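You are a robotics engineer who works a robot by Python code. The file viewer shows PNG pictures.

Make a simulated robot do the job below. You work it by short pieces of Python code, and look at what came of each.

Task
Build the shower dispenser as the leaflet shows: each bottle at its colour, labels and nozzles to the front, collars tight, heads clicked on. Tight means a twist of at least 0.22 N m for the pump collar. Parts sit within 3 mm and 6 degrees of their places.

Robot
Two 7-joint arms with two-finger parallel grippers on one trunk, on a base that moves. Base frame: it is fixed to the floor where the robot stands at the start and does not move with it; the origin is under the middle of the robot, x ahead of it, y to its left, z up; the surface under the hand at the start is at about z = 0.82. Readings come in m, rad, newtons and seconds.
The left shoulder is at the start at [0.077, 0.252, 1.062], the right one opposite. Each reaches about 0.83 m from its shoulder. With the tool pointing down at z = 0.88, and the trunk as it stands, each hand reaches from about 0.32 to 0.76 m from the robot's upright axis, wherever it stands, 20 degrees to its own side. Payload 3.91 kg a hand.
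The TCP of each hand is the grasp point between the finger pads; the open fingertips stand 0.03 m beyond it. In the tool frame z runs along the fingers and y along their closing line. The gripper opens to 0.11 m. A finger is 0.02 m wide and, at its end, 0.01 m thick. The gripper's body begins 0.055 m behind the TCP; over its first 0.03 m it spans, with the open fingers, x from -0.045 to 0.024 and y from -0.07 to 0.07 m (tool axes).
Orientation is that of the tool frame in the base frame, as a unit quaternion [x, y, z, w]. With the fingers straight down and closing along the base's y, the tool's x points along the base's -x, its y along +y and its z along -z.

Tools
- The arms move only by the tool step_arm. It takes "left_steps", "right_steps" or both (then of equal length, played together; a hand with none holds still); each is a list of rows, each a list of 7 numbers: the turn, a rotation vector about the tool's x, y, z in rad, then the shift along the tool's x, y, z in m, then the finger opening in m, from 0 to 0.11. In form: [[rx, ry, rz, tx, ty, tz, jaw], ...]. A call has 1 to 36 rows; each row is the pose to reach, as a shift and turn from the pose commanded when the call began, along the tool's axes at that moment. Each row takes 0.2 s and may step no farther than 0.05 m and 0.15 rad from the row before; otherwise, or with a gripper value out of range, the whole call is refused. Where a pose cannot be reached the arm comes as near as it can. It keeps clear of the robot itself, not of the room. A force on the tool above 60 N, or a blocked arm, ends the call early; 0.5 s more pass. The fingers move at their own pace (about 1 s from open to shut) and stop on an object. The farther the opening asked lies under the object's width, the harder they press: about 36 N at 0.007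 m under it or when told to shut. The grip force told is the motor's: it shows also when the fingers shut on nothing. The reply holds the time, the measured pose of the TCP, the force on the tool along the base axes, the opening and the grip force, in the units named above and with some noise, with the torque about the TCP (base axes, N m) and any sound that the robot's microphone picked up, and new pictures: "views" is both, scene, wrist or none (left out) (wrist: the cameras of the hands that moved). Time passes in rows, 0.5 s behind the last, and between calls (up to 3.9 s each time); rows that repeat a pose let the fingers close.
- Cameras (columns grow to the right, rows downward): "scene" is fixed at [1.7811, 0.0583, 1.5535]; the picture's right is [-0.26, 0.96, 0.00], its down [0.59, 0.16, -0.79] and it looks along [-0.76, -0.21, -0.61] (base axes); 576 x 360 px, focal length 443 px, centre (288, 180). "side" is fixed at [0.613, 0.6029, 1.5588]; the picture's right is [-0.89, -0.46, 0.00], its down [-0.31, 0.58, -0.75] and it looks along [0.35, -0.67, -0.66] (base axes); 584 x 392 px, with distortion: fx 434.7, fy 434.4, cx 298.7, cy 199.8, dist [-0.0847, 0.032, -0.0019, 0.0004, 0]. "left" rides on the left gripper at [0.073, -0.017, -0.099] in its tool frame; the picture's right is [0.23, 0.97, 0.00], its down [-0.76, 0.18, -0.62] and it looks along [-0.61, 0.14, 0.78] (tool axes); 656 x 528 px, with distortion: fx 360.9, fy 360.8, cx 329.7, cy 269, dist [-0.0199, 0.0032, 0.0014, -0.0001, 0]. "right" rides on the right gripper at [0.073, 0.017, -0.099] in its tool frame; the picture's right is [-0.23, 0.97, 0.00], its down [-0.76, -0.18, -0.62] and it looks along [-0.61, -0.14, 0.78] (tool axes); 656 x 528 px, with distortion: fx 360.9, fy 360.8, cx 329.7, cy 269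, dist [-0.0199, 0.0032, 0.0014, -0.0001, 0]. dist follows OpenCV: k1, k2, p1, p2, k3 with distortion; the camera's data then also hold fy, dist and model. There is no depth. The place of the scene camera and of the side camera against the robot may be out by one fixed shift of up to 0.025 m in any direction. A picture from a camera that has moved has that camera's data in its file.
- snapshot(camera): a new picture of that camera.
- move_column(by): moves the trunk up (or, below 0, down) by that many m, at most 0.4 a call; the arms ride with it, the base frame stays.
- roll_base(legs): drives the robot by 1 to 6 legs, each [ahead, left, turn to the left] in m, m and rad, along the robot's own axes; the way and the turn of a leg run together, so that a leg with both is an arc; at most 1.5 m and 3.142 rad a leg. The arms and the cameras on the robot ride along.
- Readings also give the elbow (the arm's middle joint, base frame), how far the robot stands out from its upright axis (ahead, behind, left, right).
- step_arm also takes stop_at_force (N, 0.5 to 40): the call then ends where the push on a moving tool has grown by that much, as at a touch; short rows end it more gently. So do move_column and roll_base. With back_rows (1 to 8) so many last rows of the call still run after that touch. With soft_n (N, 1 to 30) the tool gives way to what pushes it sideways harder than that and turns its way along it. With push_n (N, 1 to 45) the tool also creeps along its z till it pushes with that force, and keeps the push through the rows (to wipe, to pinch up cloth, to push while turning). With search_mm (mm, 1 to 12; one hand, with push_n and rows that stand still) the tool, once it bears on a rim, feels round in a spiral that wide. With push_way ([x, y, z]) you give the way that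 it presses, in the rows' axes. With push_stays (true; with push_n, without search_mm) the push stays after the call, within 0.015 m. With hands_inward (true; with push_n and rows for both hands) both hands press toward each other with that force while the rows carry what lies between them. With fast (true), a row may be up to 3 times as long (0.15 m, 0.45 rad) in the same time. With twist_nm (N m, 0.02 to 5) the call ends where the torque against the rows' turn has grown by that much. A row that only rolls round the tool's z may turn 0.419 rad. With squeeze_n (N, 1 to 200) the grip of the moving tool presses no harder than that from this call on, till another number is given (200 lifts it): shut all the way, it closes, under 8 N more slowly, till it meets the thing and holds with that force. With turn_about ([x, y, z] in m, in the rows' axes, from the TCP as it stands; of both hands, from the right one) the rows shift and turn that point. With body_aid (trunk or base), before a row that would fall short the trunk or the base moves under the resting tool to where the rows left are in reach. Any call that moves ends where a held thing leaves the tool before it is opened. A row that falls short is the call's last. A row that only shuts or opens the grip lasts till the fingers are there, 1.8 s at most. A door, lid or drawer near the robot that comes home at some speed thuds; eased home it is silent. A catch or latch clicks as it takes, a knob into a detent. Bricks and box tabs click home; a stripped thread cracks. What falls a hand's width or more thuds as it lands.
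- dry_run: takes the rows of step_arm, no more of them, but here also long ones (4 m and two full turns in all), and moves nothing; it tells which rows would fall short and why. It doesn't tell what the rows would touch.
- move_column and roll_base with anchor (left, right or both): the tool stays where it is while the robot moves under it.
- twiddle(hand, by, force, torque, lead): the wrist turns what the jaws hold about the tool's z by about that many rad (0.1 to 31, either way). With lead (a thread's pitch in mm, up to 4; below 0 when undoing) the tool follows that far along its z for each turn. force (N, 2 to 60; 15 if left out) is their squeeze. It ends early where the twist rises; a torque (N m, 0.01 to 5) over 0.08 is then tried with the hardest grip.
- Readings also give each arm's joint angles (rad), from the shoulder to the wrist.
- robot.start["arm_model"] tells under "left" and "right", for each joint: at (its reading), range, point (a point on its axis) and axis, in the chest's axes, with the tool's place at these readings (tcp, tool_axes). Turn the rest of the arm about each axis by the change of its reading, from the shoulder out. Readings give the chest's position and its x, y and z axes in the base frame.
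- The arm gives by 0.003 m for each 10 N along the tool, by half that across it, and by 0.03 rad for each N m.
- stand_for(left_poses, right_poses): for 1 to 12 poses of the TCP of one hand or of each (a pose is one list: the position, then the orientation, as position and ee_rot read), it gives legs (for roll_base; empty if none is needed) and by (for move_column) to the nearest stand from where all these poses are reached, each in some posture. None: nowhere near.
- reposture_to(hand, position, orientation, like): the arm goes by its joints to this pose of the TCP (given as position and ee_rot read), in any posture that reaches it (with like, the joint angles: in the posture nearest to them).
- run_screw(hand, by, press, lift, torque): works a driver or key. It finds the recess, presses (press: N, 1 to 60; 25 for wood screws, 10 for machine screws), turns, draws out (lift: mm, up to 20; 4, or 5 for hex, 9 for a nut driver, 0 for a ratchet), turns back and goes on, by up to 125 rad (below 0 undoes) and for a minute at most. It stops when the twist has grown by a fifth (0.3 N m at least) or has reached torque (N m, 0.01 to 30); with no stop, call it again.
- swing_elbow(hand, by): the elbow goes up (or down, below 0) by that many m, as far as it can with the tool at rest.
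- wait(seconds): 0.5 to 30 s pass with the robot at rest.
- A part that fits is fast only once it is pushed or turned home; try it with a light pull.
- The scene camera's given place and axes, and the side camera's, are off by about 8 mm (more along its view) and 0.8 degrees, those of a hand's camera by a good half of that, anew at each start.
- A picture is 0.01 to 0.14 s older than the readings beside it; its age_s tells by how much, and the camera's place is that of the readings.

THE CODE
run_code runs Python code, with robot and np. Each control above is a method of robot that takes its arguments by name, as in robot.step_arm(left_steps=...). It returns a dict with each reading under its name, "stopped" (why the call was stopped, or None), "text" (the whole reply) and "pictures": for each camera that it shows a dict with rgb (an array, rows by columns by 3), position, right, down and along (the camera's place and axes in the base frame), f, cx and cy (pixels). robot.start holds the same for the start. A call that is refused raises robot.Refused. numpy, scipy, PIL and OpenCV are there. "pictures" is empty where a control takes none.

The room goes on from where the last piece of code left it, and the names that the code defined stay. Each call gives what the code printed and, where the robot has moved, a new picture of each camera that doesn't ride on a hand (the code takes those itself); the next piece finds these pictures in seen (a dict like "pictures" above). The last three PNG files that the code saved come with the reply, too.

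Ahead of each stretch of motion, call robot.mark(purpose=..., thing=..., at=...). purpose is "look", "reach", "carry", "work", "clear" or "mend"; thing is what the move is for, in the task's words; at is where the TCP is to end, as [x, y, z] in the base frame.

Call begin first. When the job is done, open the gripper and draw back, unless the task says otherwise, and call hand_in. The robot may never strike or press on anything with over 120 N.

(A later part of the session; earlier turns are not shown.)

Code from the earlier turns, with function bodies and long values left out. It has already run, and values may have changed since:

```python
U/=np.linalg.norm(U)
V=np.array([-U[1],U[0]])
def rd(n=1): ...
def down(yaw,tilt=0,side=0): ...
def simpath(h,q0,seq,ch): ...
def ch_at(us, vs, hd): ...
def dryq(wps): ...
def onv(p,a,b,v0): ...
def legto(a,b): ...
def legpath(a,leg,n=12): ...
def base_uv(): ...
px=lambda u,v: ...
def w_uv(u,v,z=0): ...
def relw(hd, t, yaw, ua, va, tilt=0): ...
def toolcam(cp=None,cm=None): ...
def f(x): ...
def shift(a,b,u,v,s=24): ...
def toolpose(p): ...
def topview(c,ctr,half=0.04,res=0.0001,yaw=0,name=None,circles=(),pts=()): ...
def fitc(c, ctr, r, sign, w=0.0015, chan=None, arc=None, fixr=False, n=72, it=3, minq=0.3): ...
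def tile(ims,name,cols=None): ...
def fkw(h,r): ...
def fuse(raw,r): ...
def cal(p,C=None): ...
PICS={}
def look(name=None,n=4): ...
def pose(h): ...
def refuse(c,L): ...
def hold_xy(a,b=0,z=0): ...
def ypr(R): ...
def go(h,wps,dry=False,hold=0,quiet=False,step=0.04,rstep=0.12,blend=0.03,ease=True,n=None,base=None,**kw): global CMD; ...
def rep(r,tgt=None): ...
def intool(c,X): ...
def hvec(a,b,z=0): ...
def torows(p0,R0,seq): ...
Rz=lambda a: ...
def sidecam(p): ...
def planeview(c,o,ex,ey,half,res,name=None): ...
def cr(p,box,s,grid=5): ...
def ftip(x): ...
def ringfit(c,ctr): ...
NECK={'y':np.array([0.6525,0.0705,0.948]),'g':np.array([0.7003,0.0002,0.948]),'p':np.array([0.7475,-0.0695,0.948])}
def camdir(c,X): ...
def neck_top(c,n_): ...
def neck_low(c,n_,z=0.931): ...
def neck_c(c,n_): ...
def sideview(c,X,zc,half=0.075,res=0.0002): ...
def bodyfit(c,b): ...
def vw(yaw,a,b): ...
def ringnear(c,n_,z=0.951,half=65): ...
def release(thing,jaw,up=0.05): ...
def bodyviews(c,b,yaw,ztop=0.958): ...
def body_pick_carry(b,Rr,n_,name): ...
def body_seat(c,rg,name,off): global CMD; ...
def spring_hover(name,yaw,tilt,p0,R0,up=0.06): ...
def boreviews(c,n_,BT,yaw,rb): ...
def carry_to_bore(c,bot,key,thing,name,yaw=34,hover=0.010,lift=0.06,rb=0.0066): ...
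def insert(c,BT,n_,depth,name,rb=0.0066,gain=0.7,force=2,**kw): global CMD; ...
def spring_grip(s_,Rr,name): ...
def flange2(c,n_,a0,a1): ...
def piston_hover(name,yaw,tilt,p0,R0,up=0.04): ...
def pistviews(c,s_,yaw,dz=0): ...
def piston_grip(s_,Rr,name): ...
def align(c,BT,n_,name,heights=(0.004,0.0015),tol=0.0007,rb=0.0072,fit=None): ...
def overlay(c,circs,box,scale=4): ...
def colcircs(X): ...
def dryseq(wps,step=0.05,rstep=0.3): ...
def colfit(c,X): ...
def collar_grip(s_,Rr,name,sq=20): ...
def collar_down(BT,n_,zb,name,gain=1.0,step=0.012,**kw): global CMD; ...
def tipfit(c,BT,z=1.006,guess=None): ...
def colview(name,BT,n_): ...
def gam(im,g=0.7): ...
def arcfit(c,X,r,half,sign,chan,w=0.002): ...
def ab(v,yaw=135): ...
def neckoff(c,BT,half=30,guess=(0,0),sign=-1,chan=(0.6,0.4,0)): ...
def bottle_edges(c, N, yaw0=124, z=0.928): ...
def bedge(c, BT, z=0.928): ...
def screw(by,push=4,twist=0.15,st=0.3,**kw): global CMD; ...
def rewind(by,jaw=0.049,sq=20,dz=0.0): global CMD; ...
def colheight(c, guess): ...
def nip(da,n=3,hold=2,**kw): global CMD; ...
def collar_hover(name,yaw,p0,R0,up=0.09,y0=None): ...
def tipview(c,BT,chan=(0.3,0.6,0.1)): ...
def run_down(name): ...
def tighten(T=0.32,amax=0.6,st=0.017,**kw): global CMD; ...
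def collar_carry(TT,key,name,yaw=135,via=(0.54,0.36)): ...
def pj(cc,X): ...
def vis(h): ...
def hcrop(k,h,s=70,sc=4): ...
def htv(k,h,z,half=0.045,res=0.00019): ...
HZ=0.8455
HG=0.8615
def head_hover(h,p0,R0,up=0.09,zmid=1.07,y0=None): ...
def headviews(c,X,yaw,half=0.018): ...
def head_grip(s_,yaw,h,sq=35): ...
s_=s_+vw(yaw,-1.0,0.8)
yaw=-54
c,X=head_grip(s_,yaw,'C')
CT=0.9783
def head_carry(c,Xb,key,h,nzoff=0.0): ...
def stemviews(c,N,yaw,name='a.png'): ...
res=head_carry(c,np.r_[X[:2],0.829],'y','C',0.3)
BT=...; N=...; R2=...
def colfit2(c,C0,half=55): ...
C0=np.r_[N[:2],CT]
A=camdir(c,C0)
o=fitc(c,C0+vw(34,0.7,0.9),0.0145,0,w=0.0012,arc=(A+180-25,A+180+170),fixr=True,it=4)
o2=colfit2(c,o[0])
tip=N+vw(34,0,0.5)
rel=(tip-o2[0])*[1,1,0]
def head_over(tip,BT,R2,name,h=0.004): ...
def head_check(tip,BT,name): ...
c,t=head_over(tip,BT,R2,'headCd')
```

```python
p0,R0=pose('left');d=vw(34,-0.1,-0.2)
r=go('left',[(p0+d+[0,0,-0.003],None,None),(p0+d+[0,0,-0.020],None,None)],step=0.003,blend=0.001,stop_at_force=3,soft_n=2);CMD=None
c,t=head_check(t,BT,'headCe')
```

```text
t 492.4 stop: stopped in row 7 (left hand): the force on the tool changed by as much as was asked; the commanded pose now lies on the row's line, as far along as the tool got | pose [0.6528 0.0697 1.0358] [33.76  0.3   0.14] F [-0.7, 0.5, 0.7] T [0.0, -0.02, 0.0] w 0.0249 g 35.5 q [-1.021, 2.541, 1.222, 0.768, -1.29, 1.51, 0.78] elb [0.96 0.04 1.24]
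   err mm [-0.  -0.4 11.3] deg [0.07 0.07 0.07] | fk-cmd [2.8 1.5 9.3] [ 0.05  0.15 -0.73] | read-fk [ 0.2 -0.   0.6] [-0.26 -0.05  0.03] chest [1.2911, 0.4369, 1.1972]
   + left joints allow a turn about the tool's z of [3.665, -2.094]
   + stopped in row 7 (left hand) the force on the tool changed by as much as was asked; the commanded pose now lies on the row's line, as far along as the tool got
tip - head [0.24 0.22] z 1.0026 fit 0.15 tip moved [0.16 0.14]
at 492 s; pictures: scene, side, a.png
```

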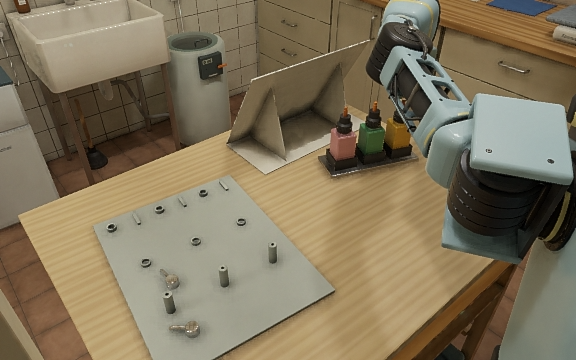

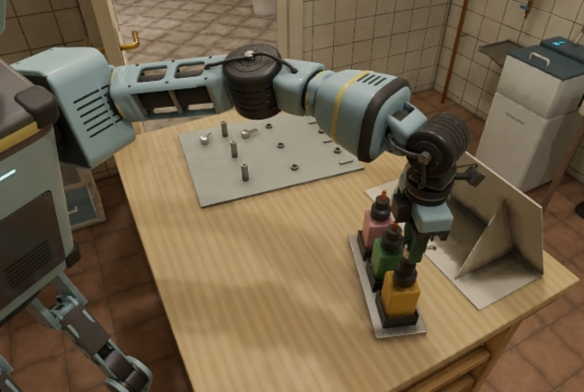

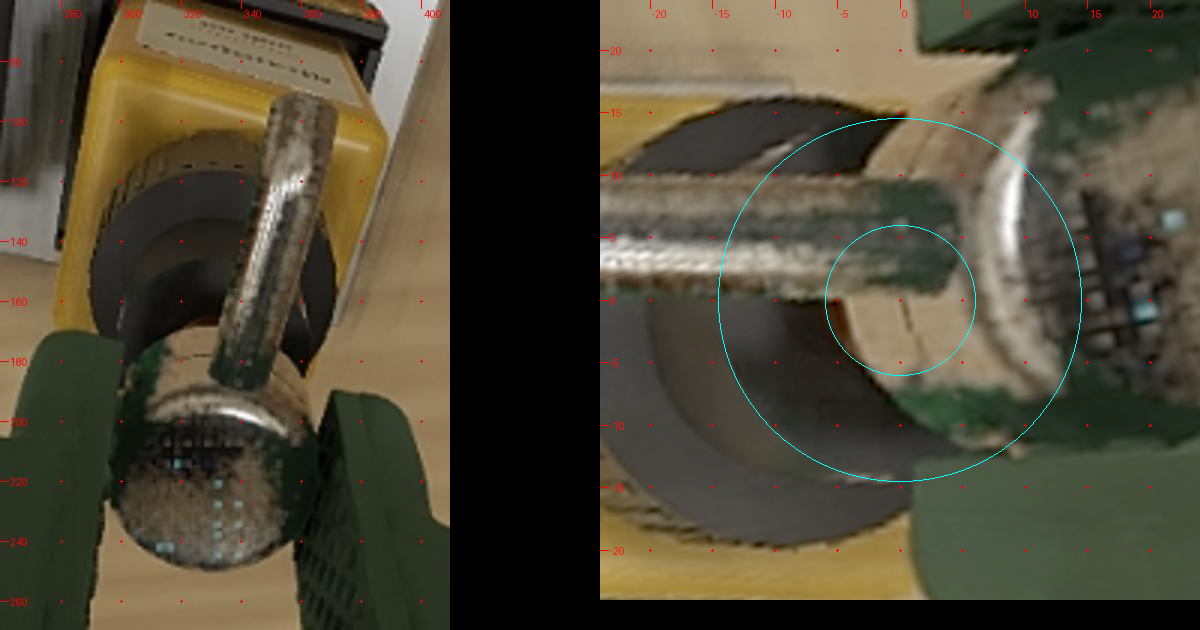

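```python
robot.mark(purpose='work',thing='pump head',at=[0.6528,0.0697,1.028])
p0,R0=pose('left')
r=go('left',[(p0+[0,0,-0.016],None,None)],step=0.002,stop_at_force=20);CMD=None
print(r['text'][-400:])
c,t=head_check(t,BT,'headCf')
```

```text
t 494.7 stop: None | pose [0.6527 0.0703 1.0293] [33.79  0.61  0.34] F [0.2, 0.3, 15.8] T [-0.03, -0.03, 0.02] w 0.0249 g 35.9 q [-1.031, 2.539, 1.213, 0.771, -1.286, 1.489, 0.782] elb [0.96 0.04 1.23]
   err mm [-0.1  0.6  9.5] deg [-0.01  0.37  0.02] | fk-cmd [-0.5  0.1 11. ] [0.08 0.36 0.07] | read-fk [ 0.1  0.1 -1.8] [-0.11 -0.   -0.12] chest [1.2918, 0.4381, 1.1993]
   + left joints allow a turn about the tool's z of [3.665, -2.094]
   + heard snap
084]
right_elbow: [1.173, 1.0046, 1.1889]
left joints allow a turn about the tool's z of: [3.665, -2.094]
trunk travel left (down, up): [-0.449, 0.065]
robot x, y, heading: [1.3201, 0.4371, 3.081]
stands out: [0.715, 0.28, 0.488, 0.631]
chest position: [1.2918, 0.4381, 1.1993]
chest axes: [[-0.9338, 0.0553, -0.3536], [-0.0594, -0.9982, 0.0008], [-0.353, 0.0217, 0.9354]]
heard: snap
stops so far: 1
tip - head [-0.47 -0.4 ] z 0.9960 fit 0.04 tip moved [-0.64  0.02]
at 495 s; pictures: scene, side, a.png
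```

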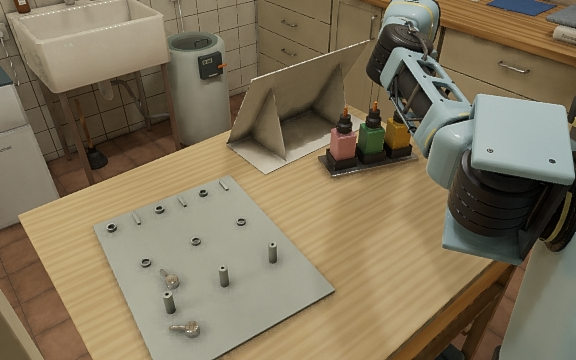

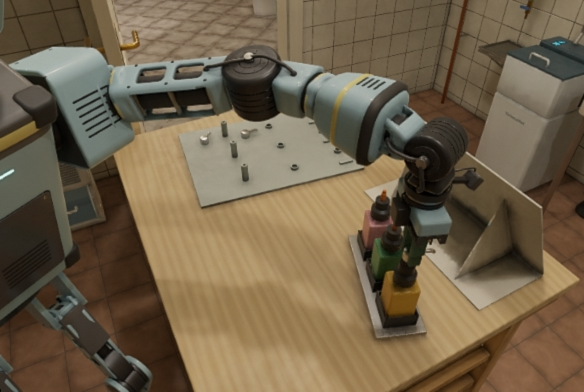

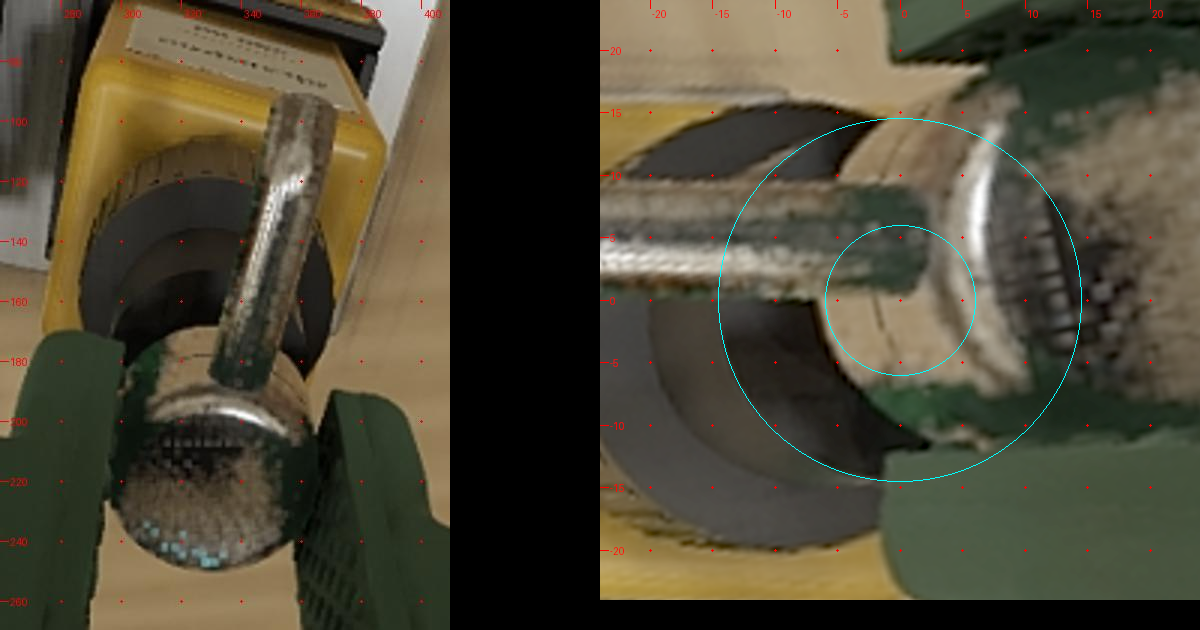

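```python
p0,R0=pose('left')
r=go('left',[(p0+[0,0,0.0125],None,None)],step=0.004,hold=3)
c,t=head_check(t,BT,'headCg')
```

```text
t 496.4 stop: None | pose [0.6525 0.0695 1.0328] [33.69  0.29  0.18] F [-0.2, 0.1, -0.3] T [0.07, -0.01, -0.02] w 0.0249 g 35.7 q [-1.021, 2.539, 1.206, 0.773, -1.281, 1.499, 0.782] elb [0.96 0.04 1.23]
   err mm [-0.2 -0.7 -8.9] deg [ 0.05 -0.35 -0.1 ] | fk-cmd [-0.7 -1.3 -9.1] [-0.01 -0.38  0.02] | read-fk [0.7 0.8 0.4] [ 0.08  0.04 -0.2 ] chest [1.2899, 0.4375, 1.1981]
   + left_mean force [0.23, 0.11, -0.18]
   + left joints allow a turn about the tool's z of [3.665, -2.094]
tip - head [-0.12  0.63] z 0.9996 fit 0.04 tip moved [-0.03  0.42]
at 496 s; pictures: scene, side, a.png
```

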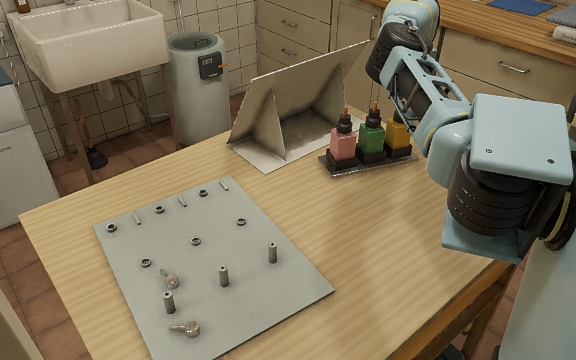

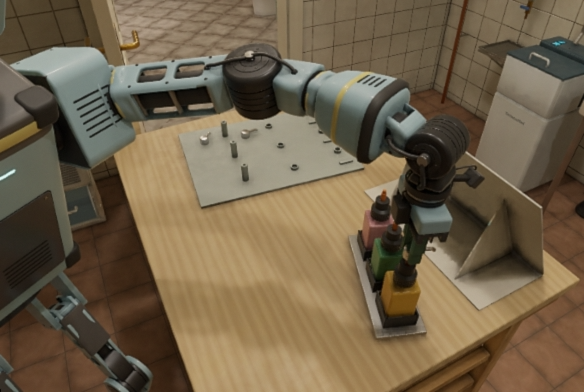

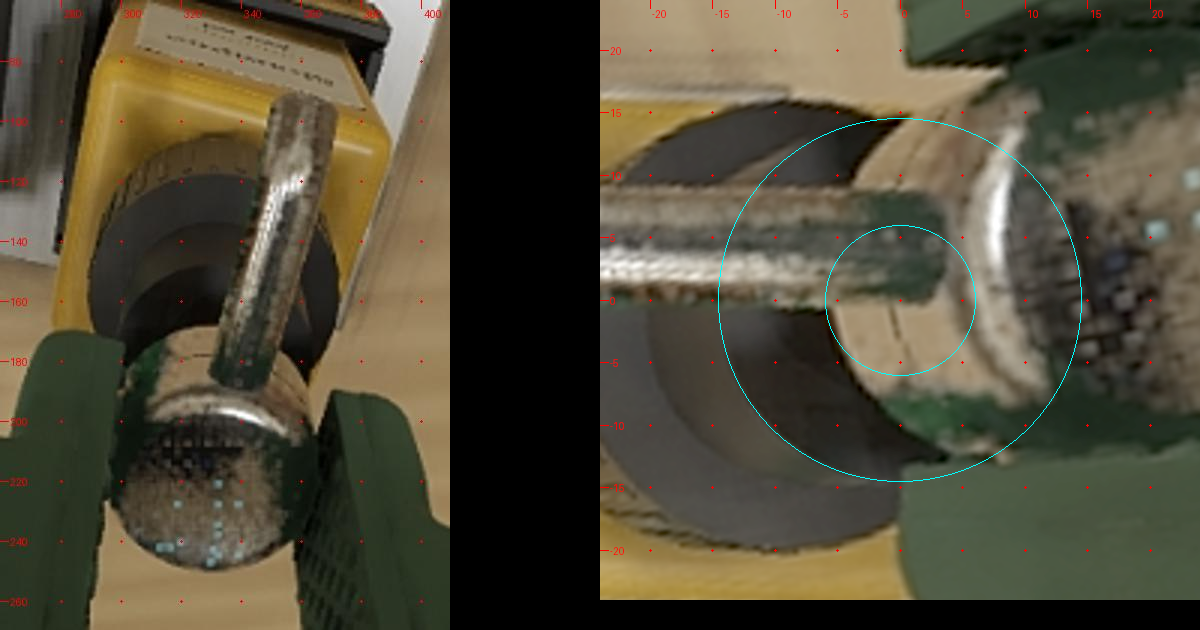

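```python
p0,R0=pose('left')
r=go('left',[(p0+[0,0,0.0045],None,None)],n=3,hold=4)
c=look('headCh')
tile([cr(PICS[k],(260,40,410,200),3,10) for k in ['headCe','headCf','headCg','headCh']],'a.png')
```

```text
t 497.9 stop: None | pose [0.652  0.0693 1.0369] [33.68  0.3   0.1 ] F [-0.4, 0.9, -1.0] T [0.01, -0.01, -0.02] w 0.0249 g 35.5 q [-1.016, 2.546, 1.206, 0.761, -1.278, 1.508, 0.775] elb [0.96 0.04 1.24]
   err mm [-0.5 -0.2 -0.4] deg [-0.07 -0.04 -0.01] | fk-cmd [-1.7 -0.7 -9.4] [-0.   -0.43 -0.1 ] | read-fk [ 1.4 -0.3  0.3] [-0.04  0.06 -0.08] chest [1.2898, 0.4374, 1.1981]
   + left_mean force [0.25, 0.14, -0.93]
   + left joints allow a turn about the tool's z of [3.665, -2.094]
at 498 s; pictures: scene, side, a.png
```

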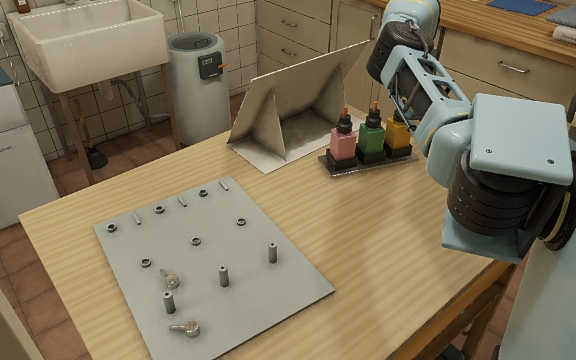

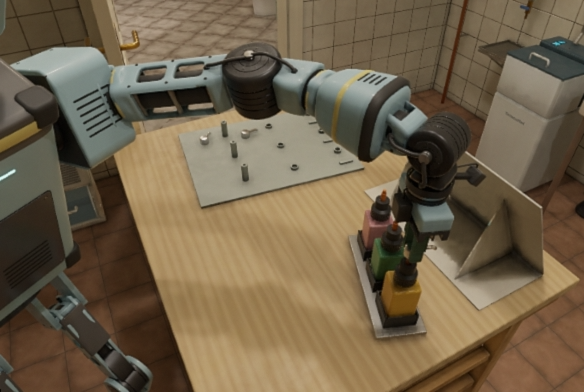

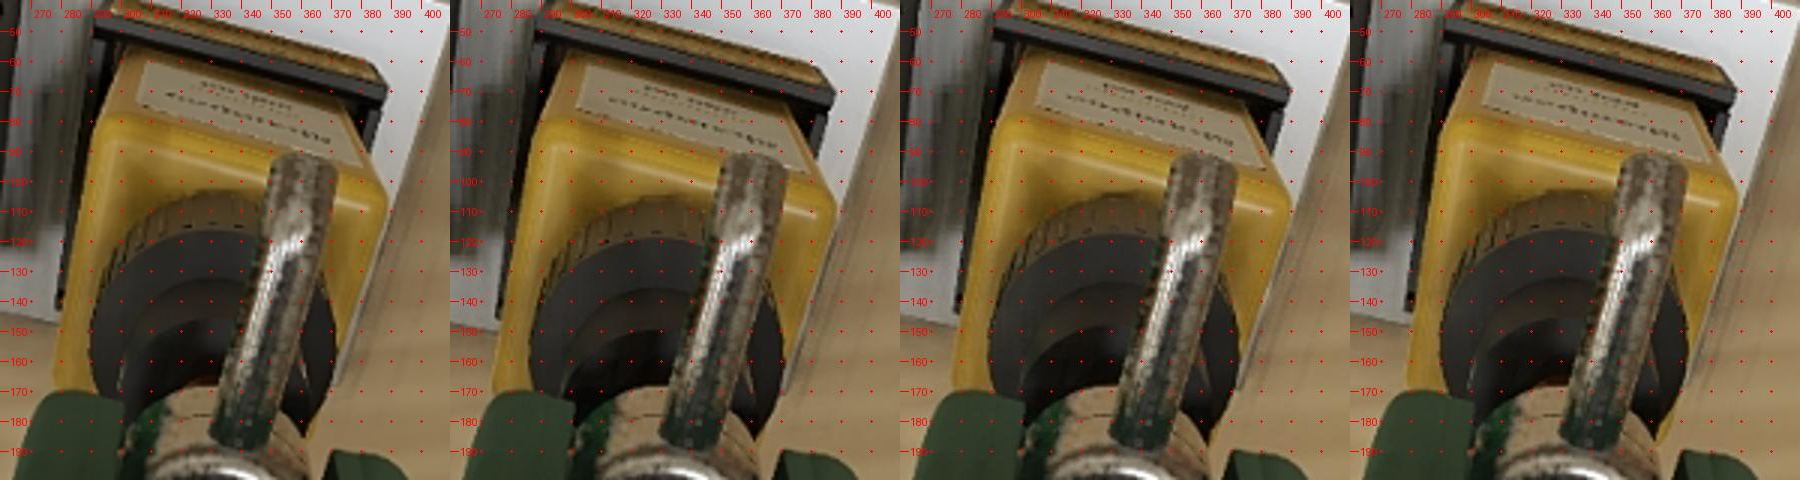

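```python
p0,R0=pose('left')
r=go('left',[(p0+[0,0,0.003],None,None)],n=2,hold=4)
c=look('headCi')
tile([cr(PICS[k],(260,40,410,200),4,10) for k in ['headCg','headCh','headCi']],'a.png')
```

```text
t 499.2 stop: None | pose [0.6516 0.0703 1.0402] [33.69  0.29  0.15] F [-0.3, -0.1, -0.5] T [-0.01, -0.02, 0.01] w 0.0249 g 36.1 q [-1.009, 2.543, 1.204, 0.768, -1.276, 1.511, 0.778] elb [0.96 0.04 1.24]
   err mm [-0.4  1.   0.2] deg [0.04 0.03 0.01] | fk-cmd [-1.  -0.5 -9.4] [ 0.04 -0.4  -0.12] | read-fk [-0.3 -0.1  0.3] [-0.08  0.03 -0.06] chest [1.2898, 0.4374, 1.1981]
   + left_mean force [0.02, 0.07, -1.42]
   + left joints allow a turn about the tool's z of [3.665, -2.094]
at 499 s; pictures: scene, side, a.png
```

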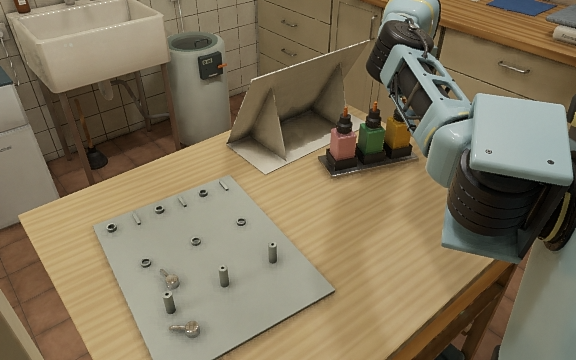

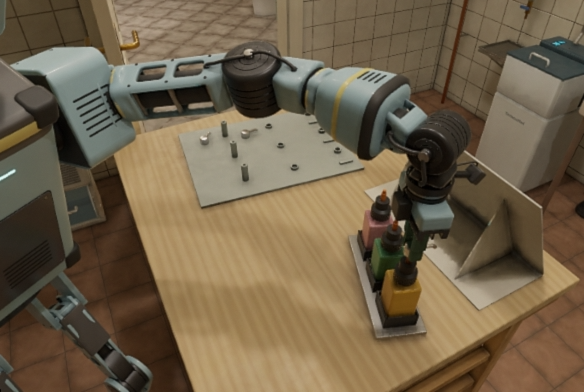

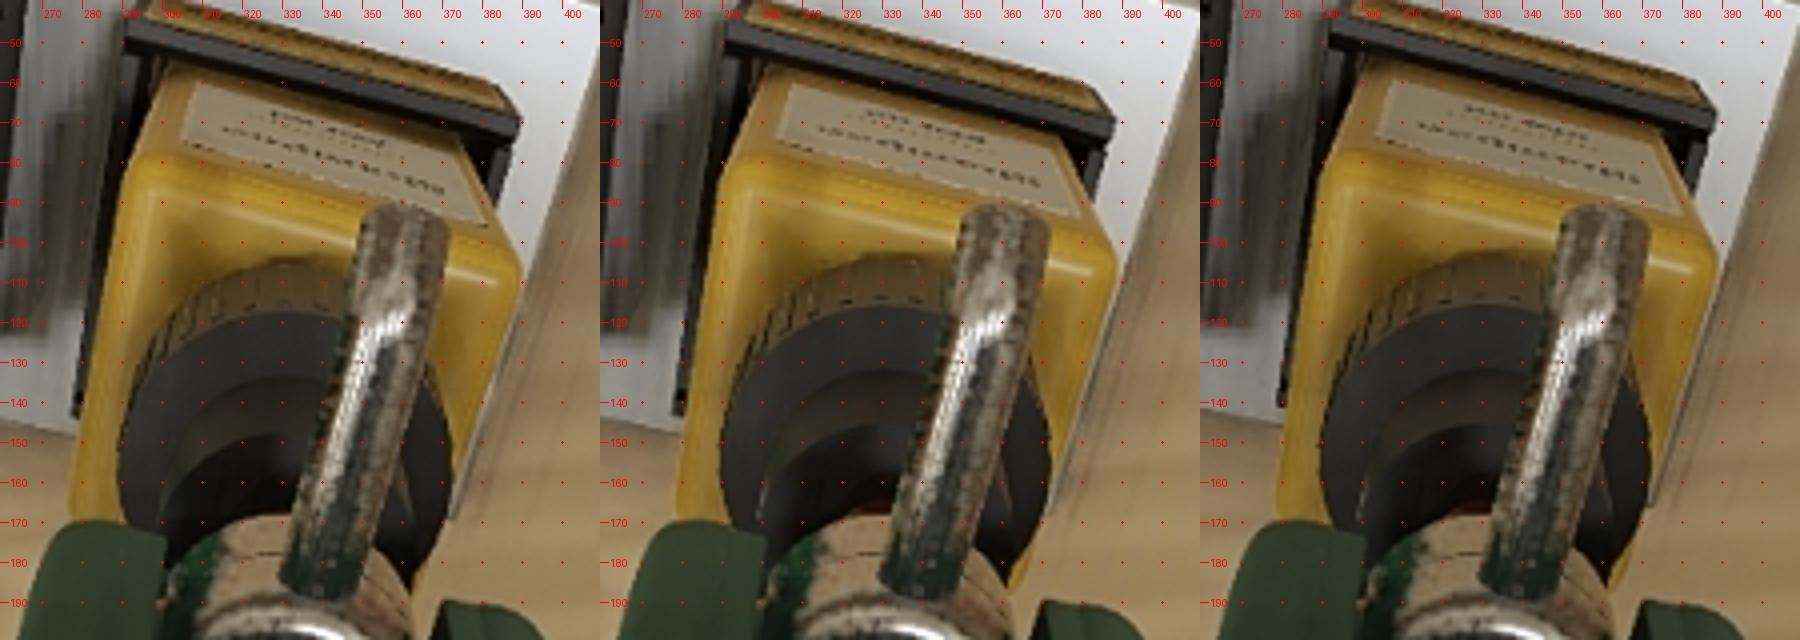

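```python
robot.mark(purpose='carry',thing='pump head',at=[0.6524,0.0697,1.031])
p0,R0=pose('left')
r=go('left',[([0.6524,0.0697,1.0300],None,None)],step=0.004,stop_at_force=3.5);CMD=None
p0,R0=release('pump head',0.042,0.04)
c=look('headCr');X=c['tcp']+c['R'].apply([0,0,0.0167]);print(X)
tile(headviews(c,X,34),'a.png')
```

```text
t 500.4 stop: None | pose [0.6531 0.0693 1.0304] [33.74  0.32  0.18] F [-0.3, 0.5, 0.5] T [-0.02, 0.01, -0.01] w 0.0249 g 36.2 q [-1.019, 2.534, 1.197, 0.782, -1.276, 1.491, 0.784] elb [0.96 0.04 1.23]
   err mm [ 0.7 -0.4  0.4] deg [0.   0.04 0.06] | fk-cmd [-0.8 -1.7 -8. ] [-0.01 -0.29  0.02] | read-fk [-0.   2.2 -1.2] [ 0.08 -0.04 -0.2 ] chest [1.2899, 0.4375, 1.1982]
   + left joints allow a turn about the tool's z of [3.665, -2.094]
[0.6531 0.0695 1.0135]
at 501 s; pictures: scene, side, a.png
```

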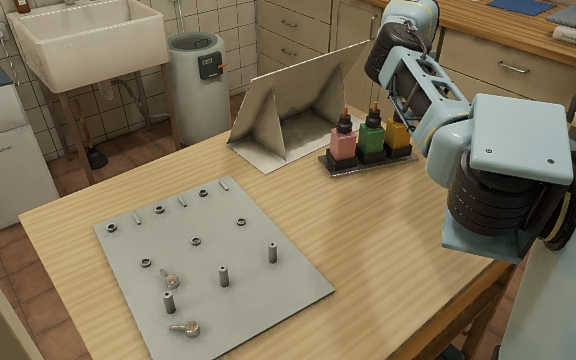

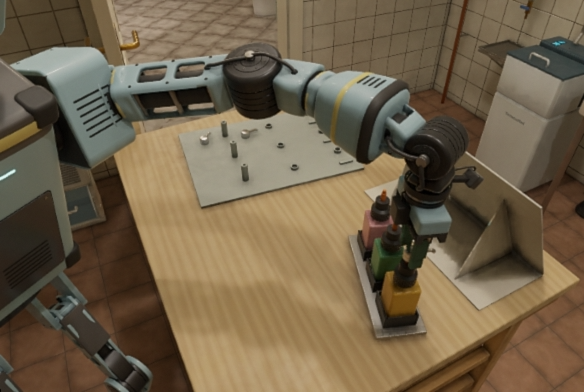

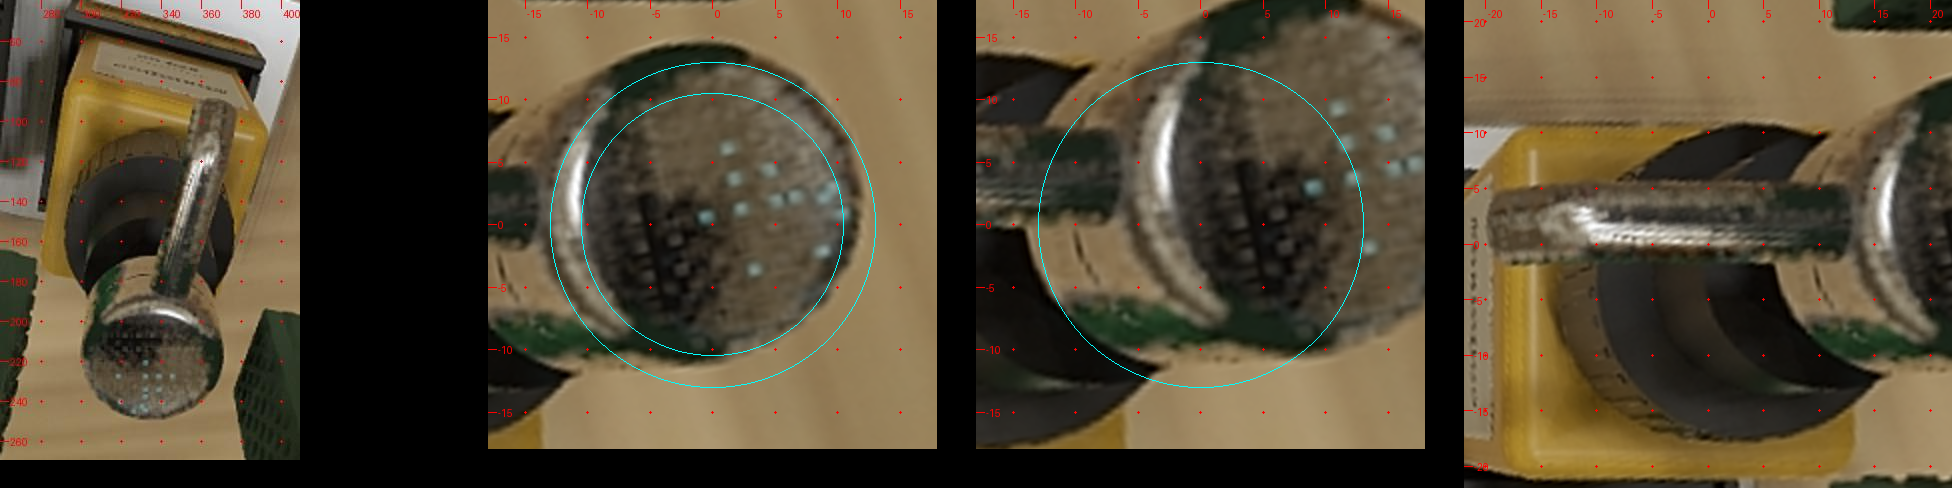

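```python
res=head_hover('B',p0,R0,up=0.042,zmid=1.05)
if res: c,s_,yaw=res
```

```text
Traceback (most recent call last):
  File "code179", line 1, in <module>
    res=head_hover('B',p0,R0,up=0.042,zmid=1.05)
  File "code169", line 9, in head_hover
    w=[(p0+[0,0,up],R0,None),(w_uv(0.5,0.40,zmid),down(y0+(yaw-y0)*0.55,0),0.042),(g+[0,0,0.09],Rr,0.042),(g+[0,0,0.028],Rr,None)]
                              ~~~~^^^^^^^^^^^^^^^
  File "code24", line 2, in w_uv
    def w_uv(u,v,z=0): return np.r_[C0+U*u+V*v,z]
                                    ~~^~~~
ValueError: operands could not be broadcast together with shapes (3,) (2,)
at 501 s; pictures: none, as the robot has not moved
```

```python
print(U,V)
C0=np.array([0.9818,-0.1566])-U*0.5-V*0.40
print(C0,w_uv(0.439,1.08),'(robot base should be 1.3201, 0.4371)')
assert np.linalg.norm(w_uv(0.439,1.08)[:2]-[1.3201,0.4371])<0.01
res=head_hover('B',p0,R0,up=0.042,zmid=1.05)
if res: c,s_,yaw=res
```

```text
[ 0.8214 -0.5703] [0.5703 0.8214]
[ 0.343 -0.2  ] [1.3195 0.4368 0.    ] (robot base should be 1.3201, 0.4371)
t 505.6 stop: None | pose [ 1.2594 -0.3288  0.8899] [58.67 -0.17  0.14] F [-0.1, 0.6, 0.1] T [0.0, 0.0, 0.01] w 0.0418 g 0.1 q [-0.738, 0.764, 1.312, 1.401, -1.909, 1.592, 0.148] elb [ 1.44 -0.07  1.08]
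   err mm [ 1.6 -0.2  0.4] deg [ 0.21  0.03 -0.33] | fk-cmd [ 1.1 -0.2  0.5] [ 0.26  0.03 -0.34] | read-fk [0.5 0.1 0.4] [-0.06  0.07 -0.03] chest [1.29, 0.4374, 1.1981]
   + left joints allow a turn about the tool's z of [3.142, -3.142]
at 506 s; pictures: scene, side, a.png
```

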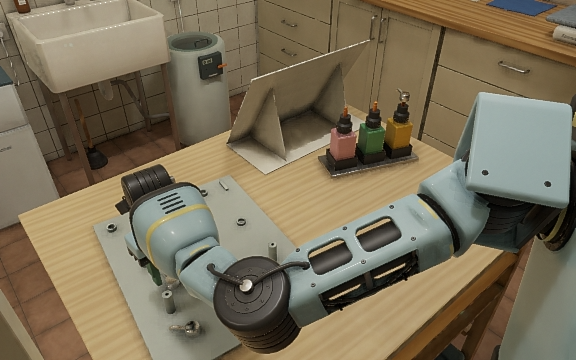

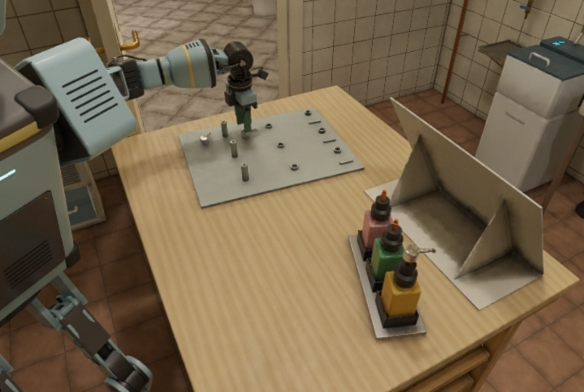

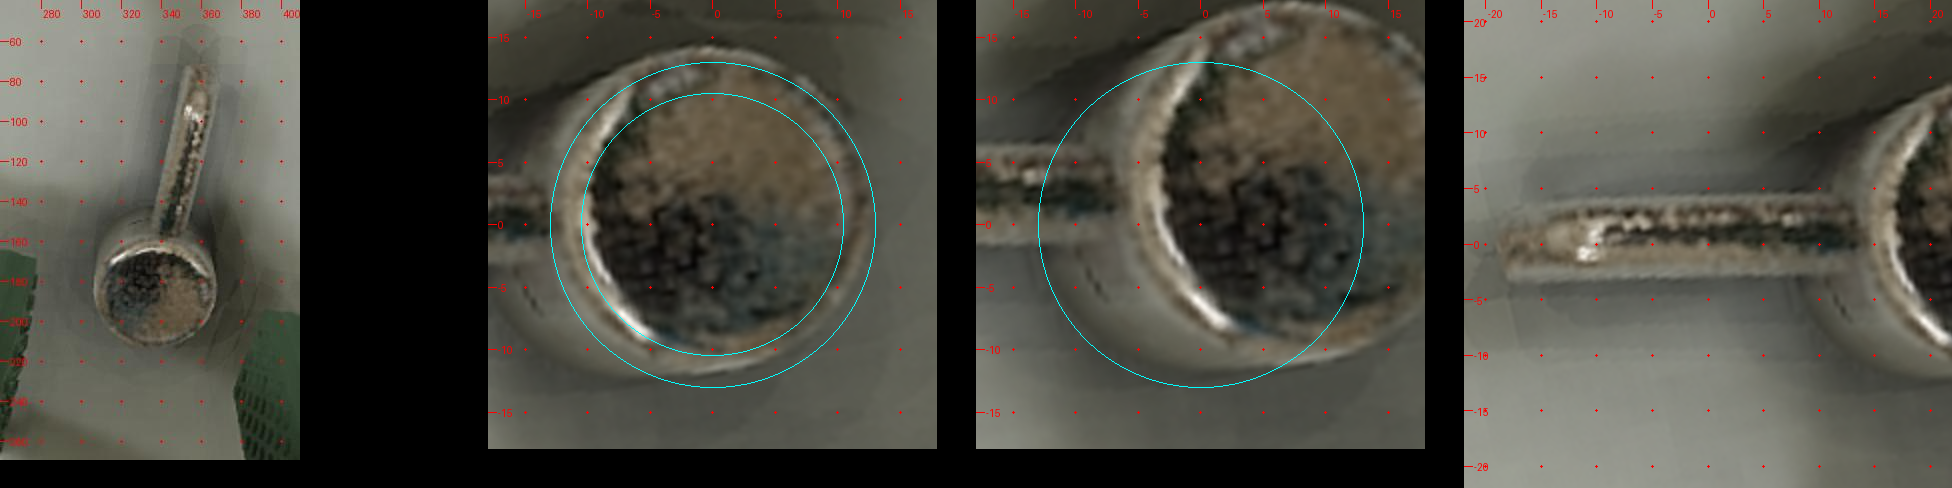

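```python
s_=s_+vw(yaw,0.0,1.2);yaw=60.2
c,X=head_grip(s_,yaw,'B')
```

```text
t 508.0 stop: None | pose [ 1.2546 -0.328   0.8601] [60.71  0.01 -0.07] F [-0.2, 0.8, -0.2] T [-0.02, 0.01, -0.02] w 0.0247 g 35.9 q [-0.693, 0.764, 1.229, 1.37, -1.934, 1.527, 0.183] elb [ 1.43 -0.08  1.07]
   err mm [0.2 0.  0. ] deg [ 0.05 -0.01  0.  ] | fk-cmd [-1.4 -0.4 -1.1] [0.12 0.04 0.16] | read-fk [ 1.3 -0.1  0.9] [ 0.15 -0.12 -0.06] chest [1.2899, 0.4375, 1.1981]
   + left_mean force [0.39, 0.14, 0.02]
   + left joints allow a turn about the tool's z of [3.142, -3.316]
axis point [ 1.2546 -0.328   0.8455] est - axis [ 1.08 -1.89]
at 508 s; pictures: scene, side, a.png
```

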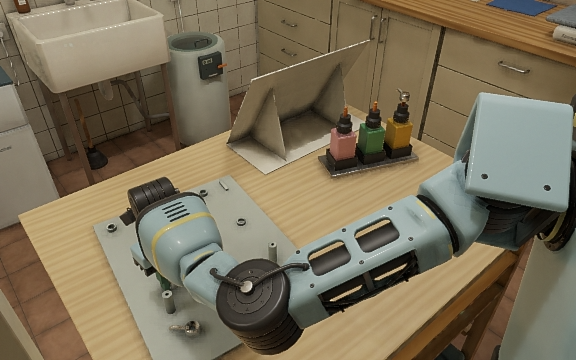

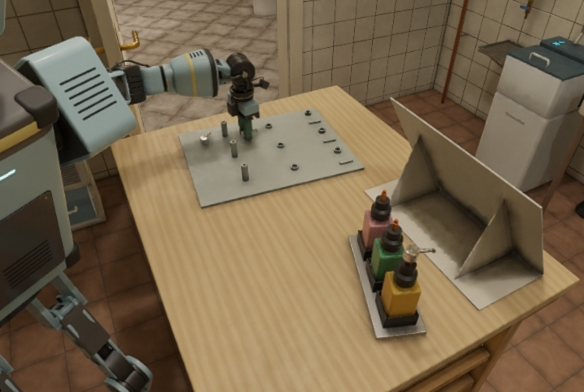

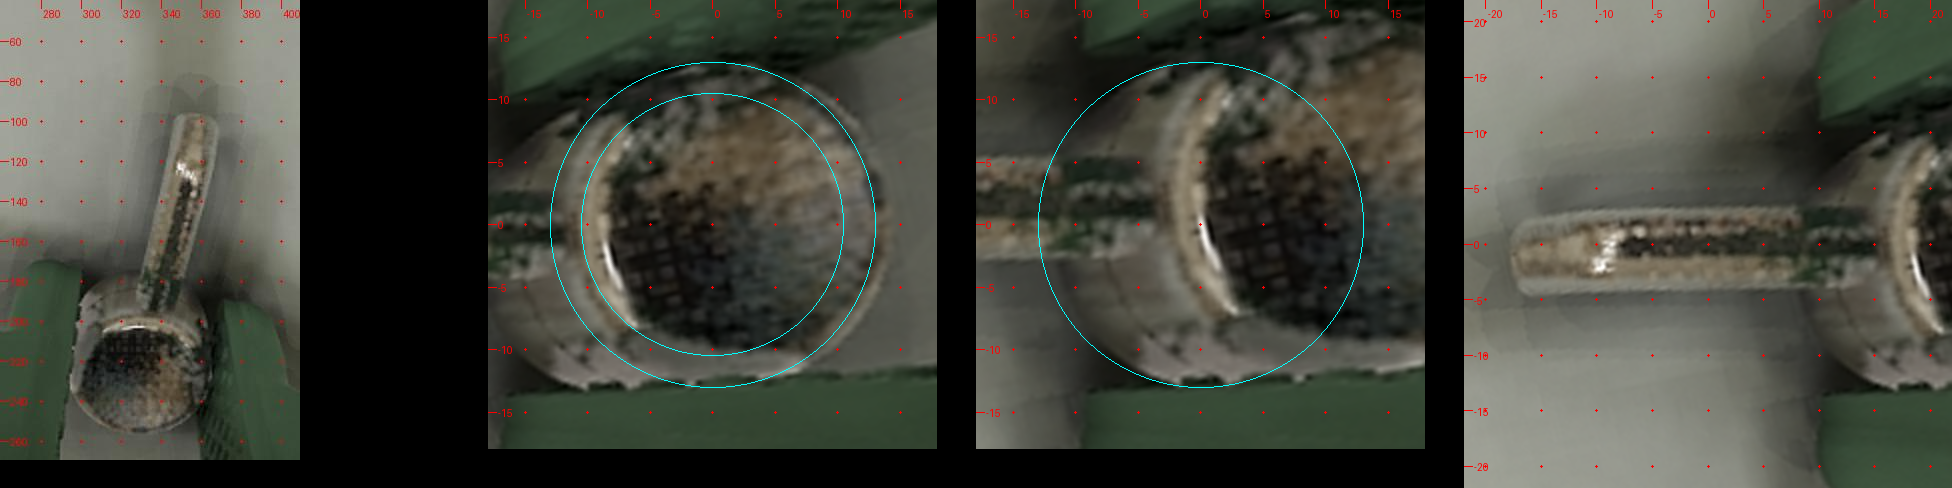

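```python
def head_carry(c,Xb,key,h,nzoff=0.0):
    BT=intool(c,Xb);p0,R0=pose('left');yaw=34-nzoff;R2=down(yaw,0)
    N=np.r_[NECK[key][:2],1.006];tg=N-R2.apply(BT)
    hov=tg+vw(yaw,14,5)+[0,0,0.018];y0=ypr(R0)[0]
    w=[(p0+[0,0,0.07],R0,None),(w_uv(0.52,0.42,1.062),down(y0+(yaw-y0)*0.55,0),None),(hov+vw(yaw,20,-10)+[0,0,0.008],R2,None),(hov,R2,None)]
    if not go('left',w+[(tg+[0,0,0.005],None,None),(tg-[0,0,0.025],None,None)],dry=True): return
    robot.mark(purpose='carry',thing='pump head',at=list(tg-[0,0,0.009]))
    go('left',w,blend=0.025)
    c=look('head'+h+'c');stemviews(c,N,yaw);return c,BT,N,R2
res=head_carry(c,np.r_[X[:2],0.829]+vw(60.7,1.35,-0.1),'g','B',1.0)
if res: c,BT,N,R2=res;print(BT)
```

```text
t 512.7 stop: None | pose [0.7069 0.0109 1.0538] [32.6   0.14 -0.13] F [-0.3, -0.3, 0.1] T [0.03, 0.01, 0.0] w 0.0247 g 36.2 q [-0.904, 2.283, 1.185, 1.082, -1.33, 1.529, 0.808] elb [ 1.02 -0.03  1.25]
   err mm [ 0.3  1.3 -1.3] deg [-0.18  0.04 -0.4 ] | fk-cmd [-1.1 -0.4 -2.7] [-0.06 -0.02 -0.3 ] | read-fk [-1.  -1.   2.2] [0.09 0.06 0.07] chest [1.2907, 0.4376, 1.1956]
   + left joints allow a turn about the tool's z of [3.84, -2.269]
[-0.0014 -0.0001  0.0311]
at 513 s; pictures: scene, side, a.png
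```

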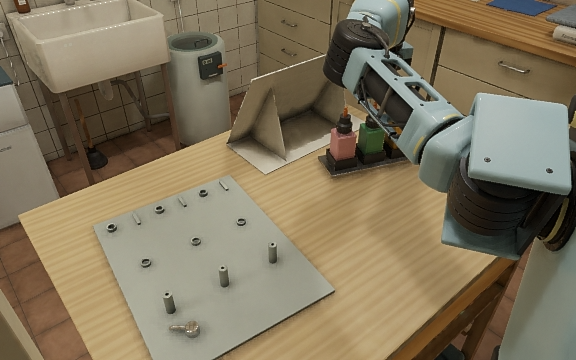

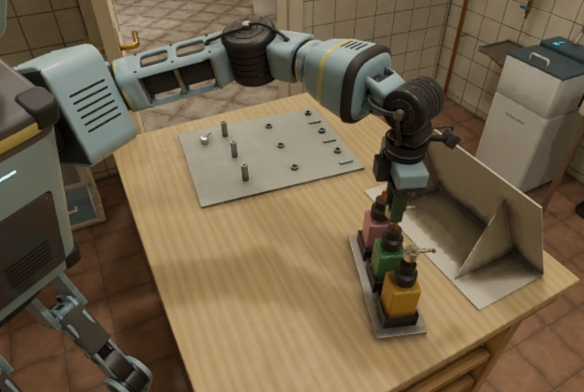

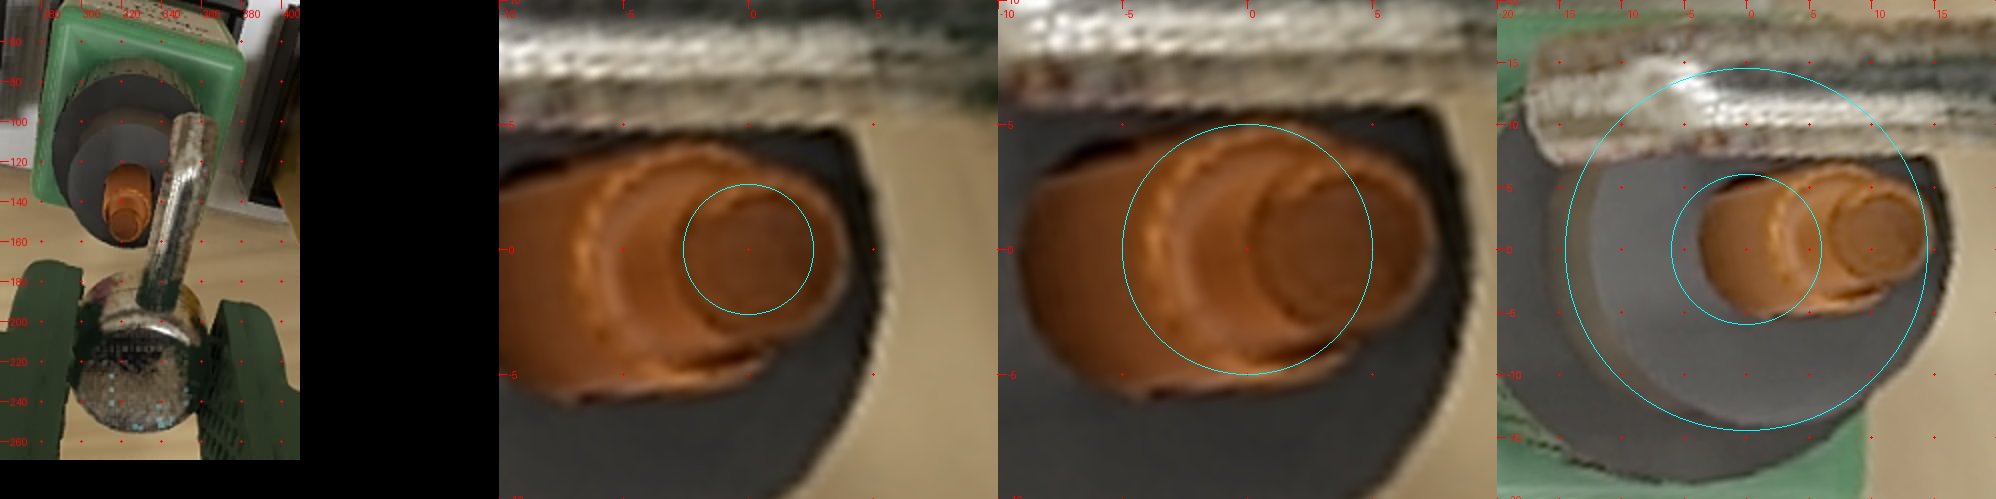

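```python
Cc=np.r_[N[:2],CT];o2=colfit2(c,Cc+vw(33,2.1,0.4));print('near arc',ab(o2[0]-Cc,33),o2[1])
tip=N+vw(33,0.8,-0.25);rel=(tip-o2[0])*[1,1,0]
c,t=head_over(tip,BT,R2,'headBd')
```

```text
near arc [1.99 0.46] 0.049882660167768766
tip - head [-0.28 -0.17] z 1.0109 fit 0.21 tip moved [ 1.26 -0.3 ]
at 514 s; pictures: scene, side, a.png
```

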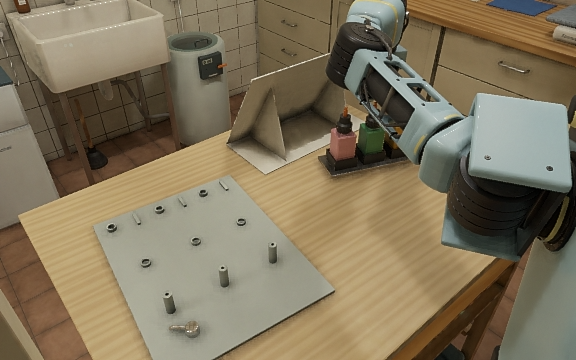

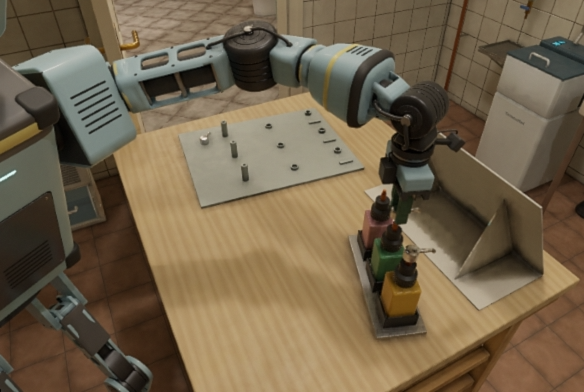

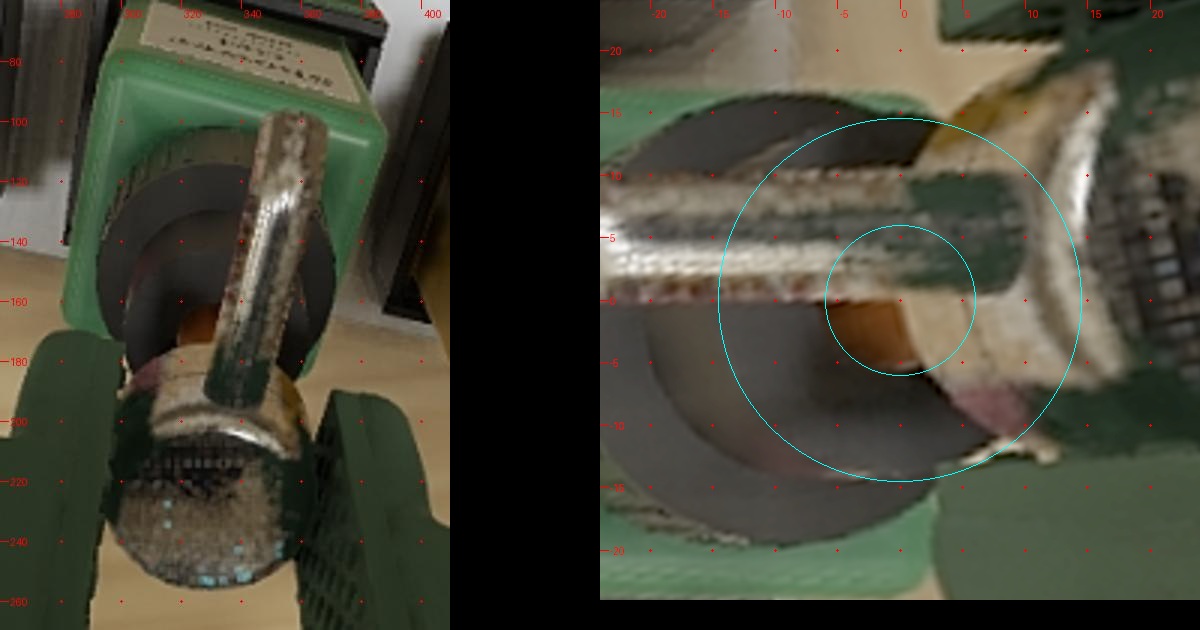

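```python
def head_press(t,BT,name,d=(0,0)):
    global CMD
    p0,R0=pose('left');d=vw(34,*d)
    r=go('left',[(p0+d+[0,0,-0.003],None,None),(p0+d+[0,0,-0.020],None,None)],step=0.003,blend=0.001,stop_at_force=3,soft_n=2);CMD=None
    c,t=head_check(t,BT,name+'e');z=(c['tcp']+c['R'].apply(BT))[2]
    if z>1.0042: return c,t,r
    p0,R0=pose('left');robot.mark(purpose='work',thing='pump head',at=list(p0-[0,0,0.006]))
    r=go('left',[(p0+[0,0,-0.016],None,None)],step=0.002,stop_at_force=20);CMD=None
    c,t=head_check(t,BT,name+'f');return c,t,r
c,t,r=head_press(t,BT,'headB',(-0.1,-0.1))
```

```text
t 515.7 stop: stopped in row 6 (left hand): the force on the tool changed by as much as was asked; the commanded pose now lies on the row's line, as far along as the tool got | pose [ 0.6996 -0.0014  1.0324] [33.34  0.13 -0.12] F [0.1, -0.9, 0.9] T [-0.02, -0.01, 0.0] w 0.0247 g 35.4 q [-0.944, 2.299, 1.166, 1.014, -1.316, 1.489, 0.766] elb [ 1.01 -0.03  1.24]
   err mm [-0.2 -0.1 10.3] deg [ 0.08 -0.06  0.05] | fk-cmd [-0.   0.3  9.1] [-0.13  0.02  0.03] | read-fk [-1.1 -1.7  0.9] [-0.13  0.03  0.08] chest [1.2905, 0.4376, 1.1955]
   + left joints allow a turn about the tool's z of [3.665, -2.269]
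   + stopped in row 6 (left hand) the force on the tool changed by as much as was asked; the commanded pose now lies on the row's line, as far along as the tool got
tip - head [-1.35  0.06] z 1.0012 fit 0.07 tip moved [-1.33  0.17]
t 518.2 stop: None | pose [ 0.6989 -0.      1.027 ] [33.3   0.52  0.17] F [0.6, -1.3, 16.5] T [-0.02, -0.03, -0.02] w 0.0247 g 36.1 q [-0.923, 2.307, 1.1, 1.016, -1.276, 1.445, 0.761] elb [ 1.01 -0.03  1.24]
   err mm [-0.7  1.4 10.6] deg [ 0.03  0.48 -0.04] | fk-cmd [-1.2  1.1 11.5] [0.06 0.54 0.  ] | read-fk [ 0.6  0.4 -0.4] [-0.05 -0.04 -0.1 ] chest [1.2909, 0.4384, 1.1967]
   + left joints allow a turn about the tool's z of [3.665, -2.269]
   + heard snap
tip - head [-0.64 -1.13] z 0.9958 fit 0.06 tip moved [0.67 0.55]
at 518 s; pictures: scene, side, a.png
```

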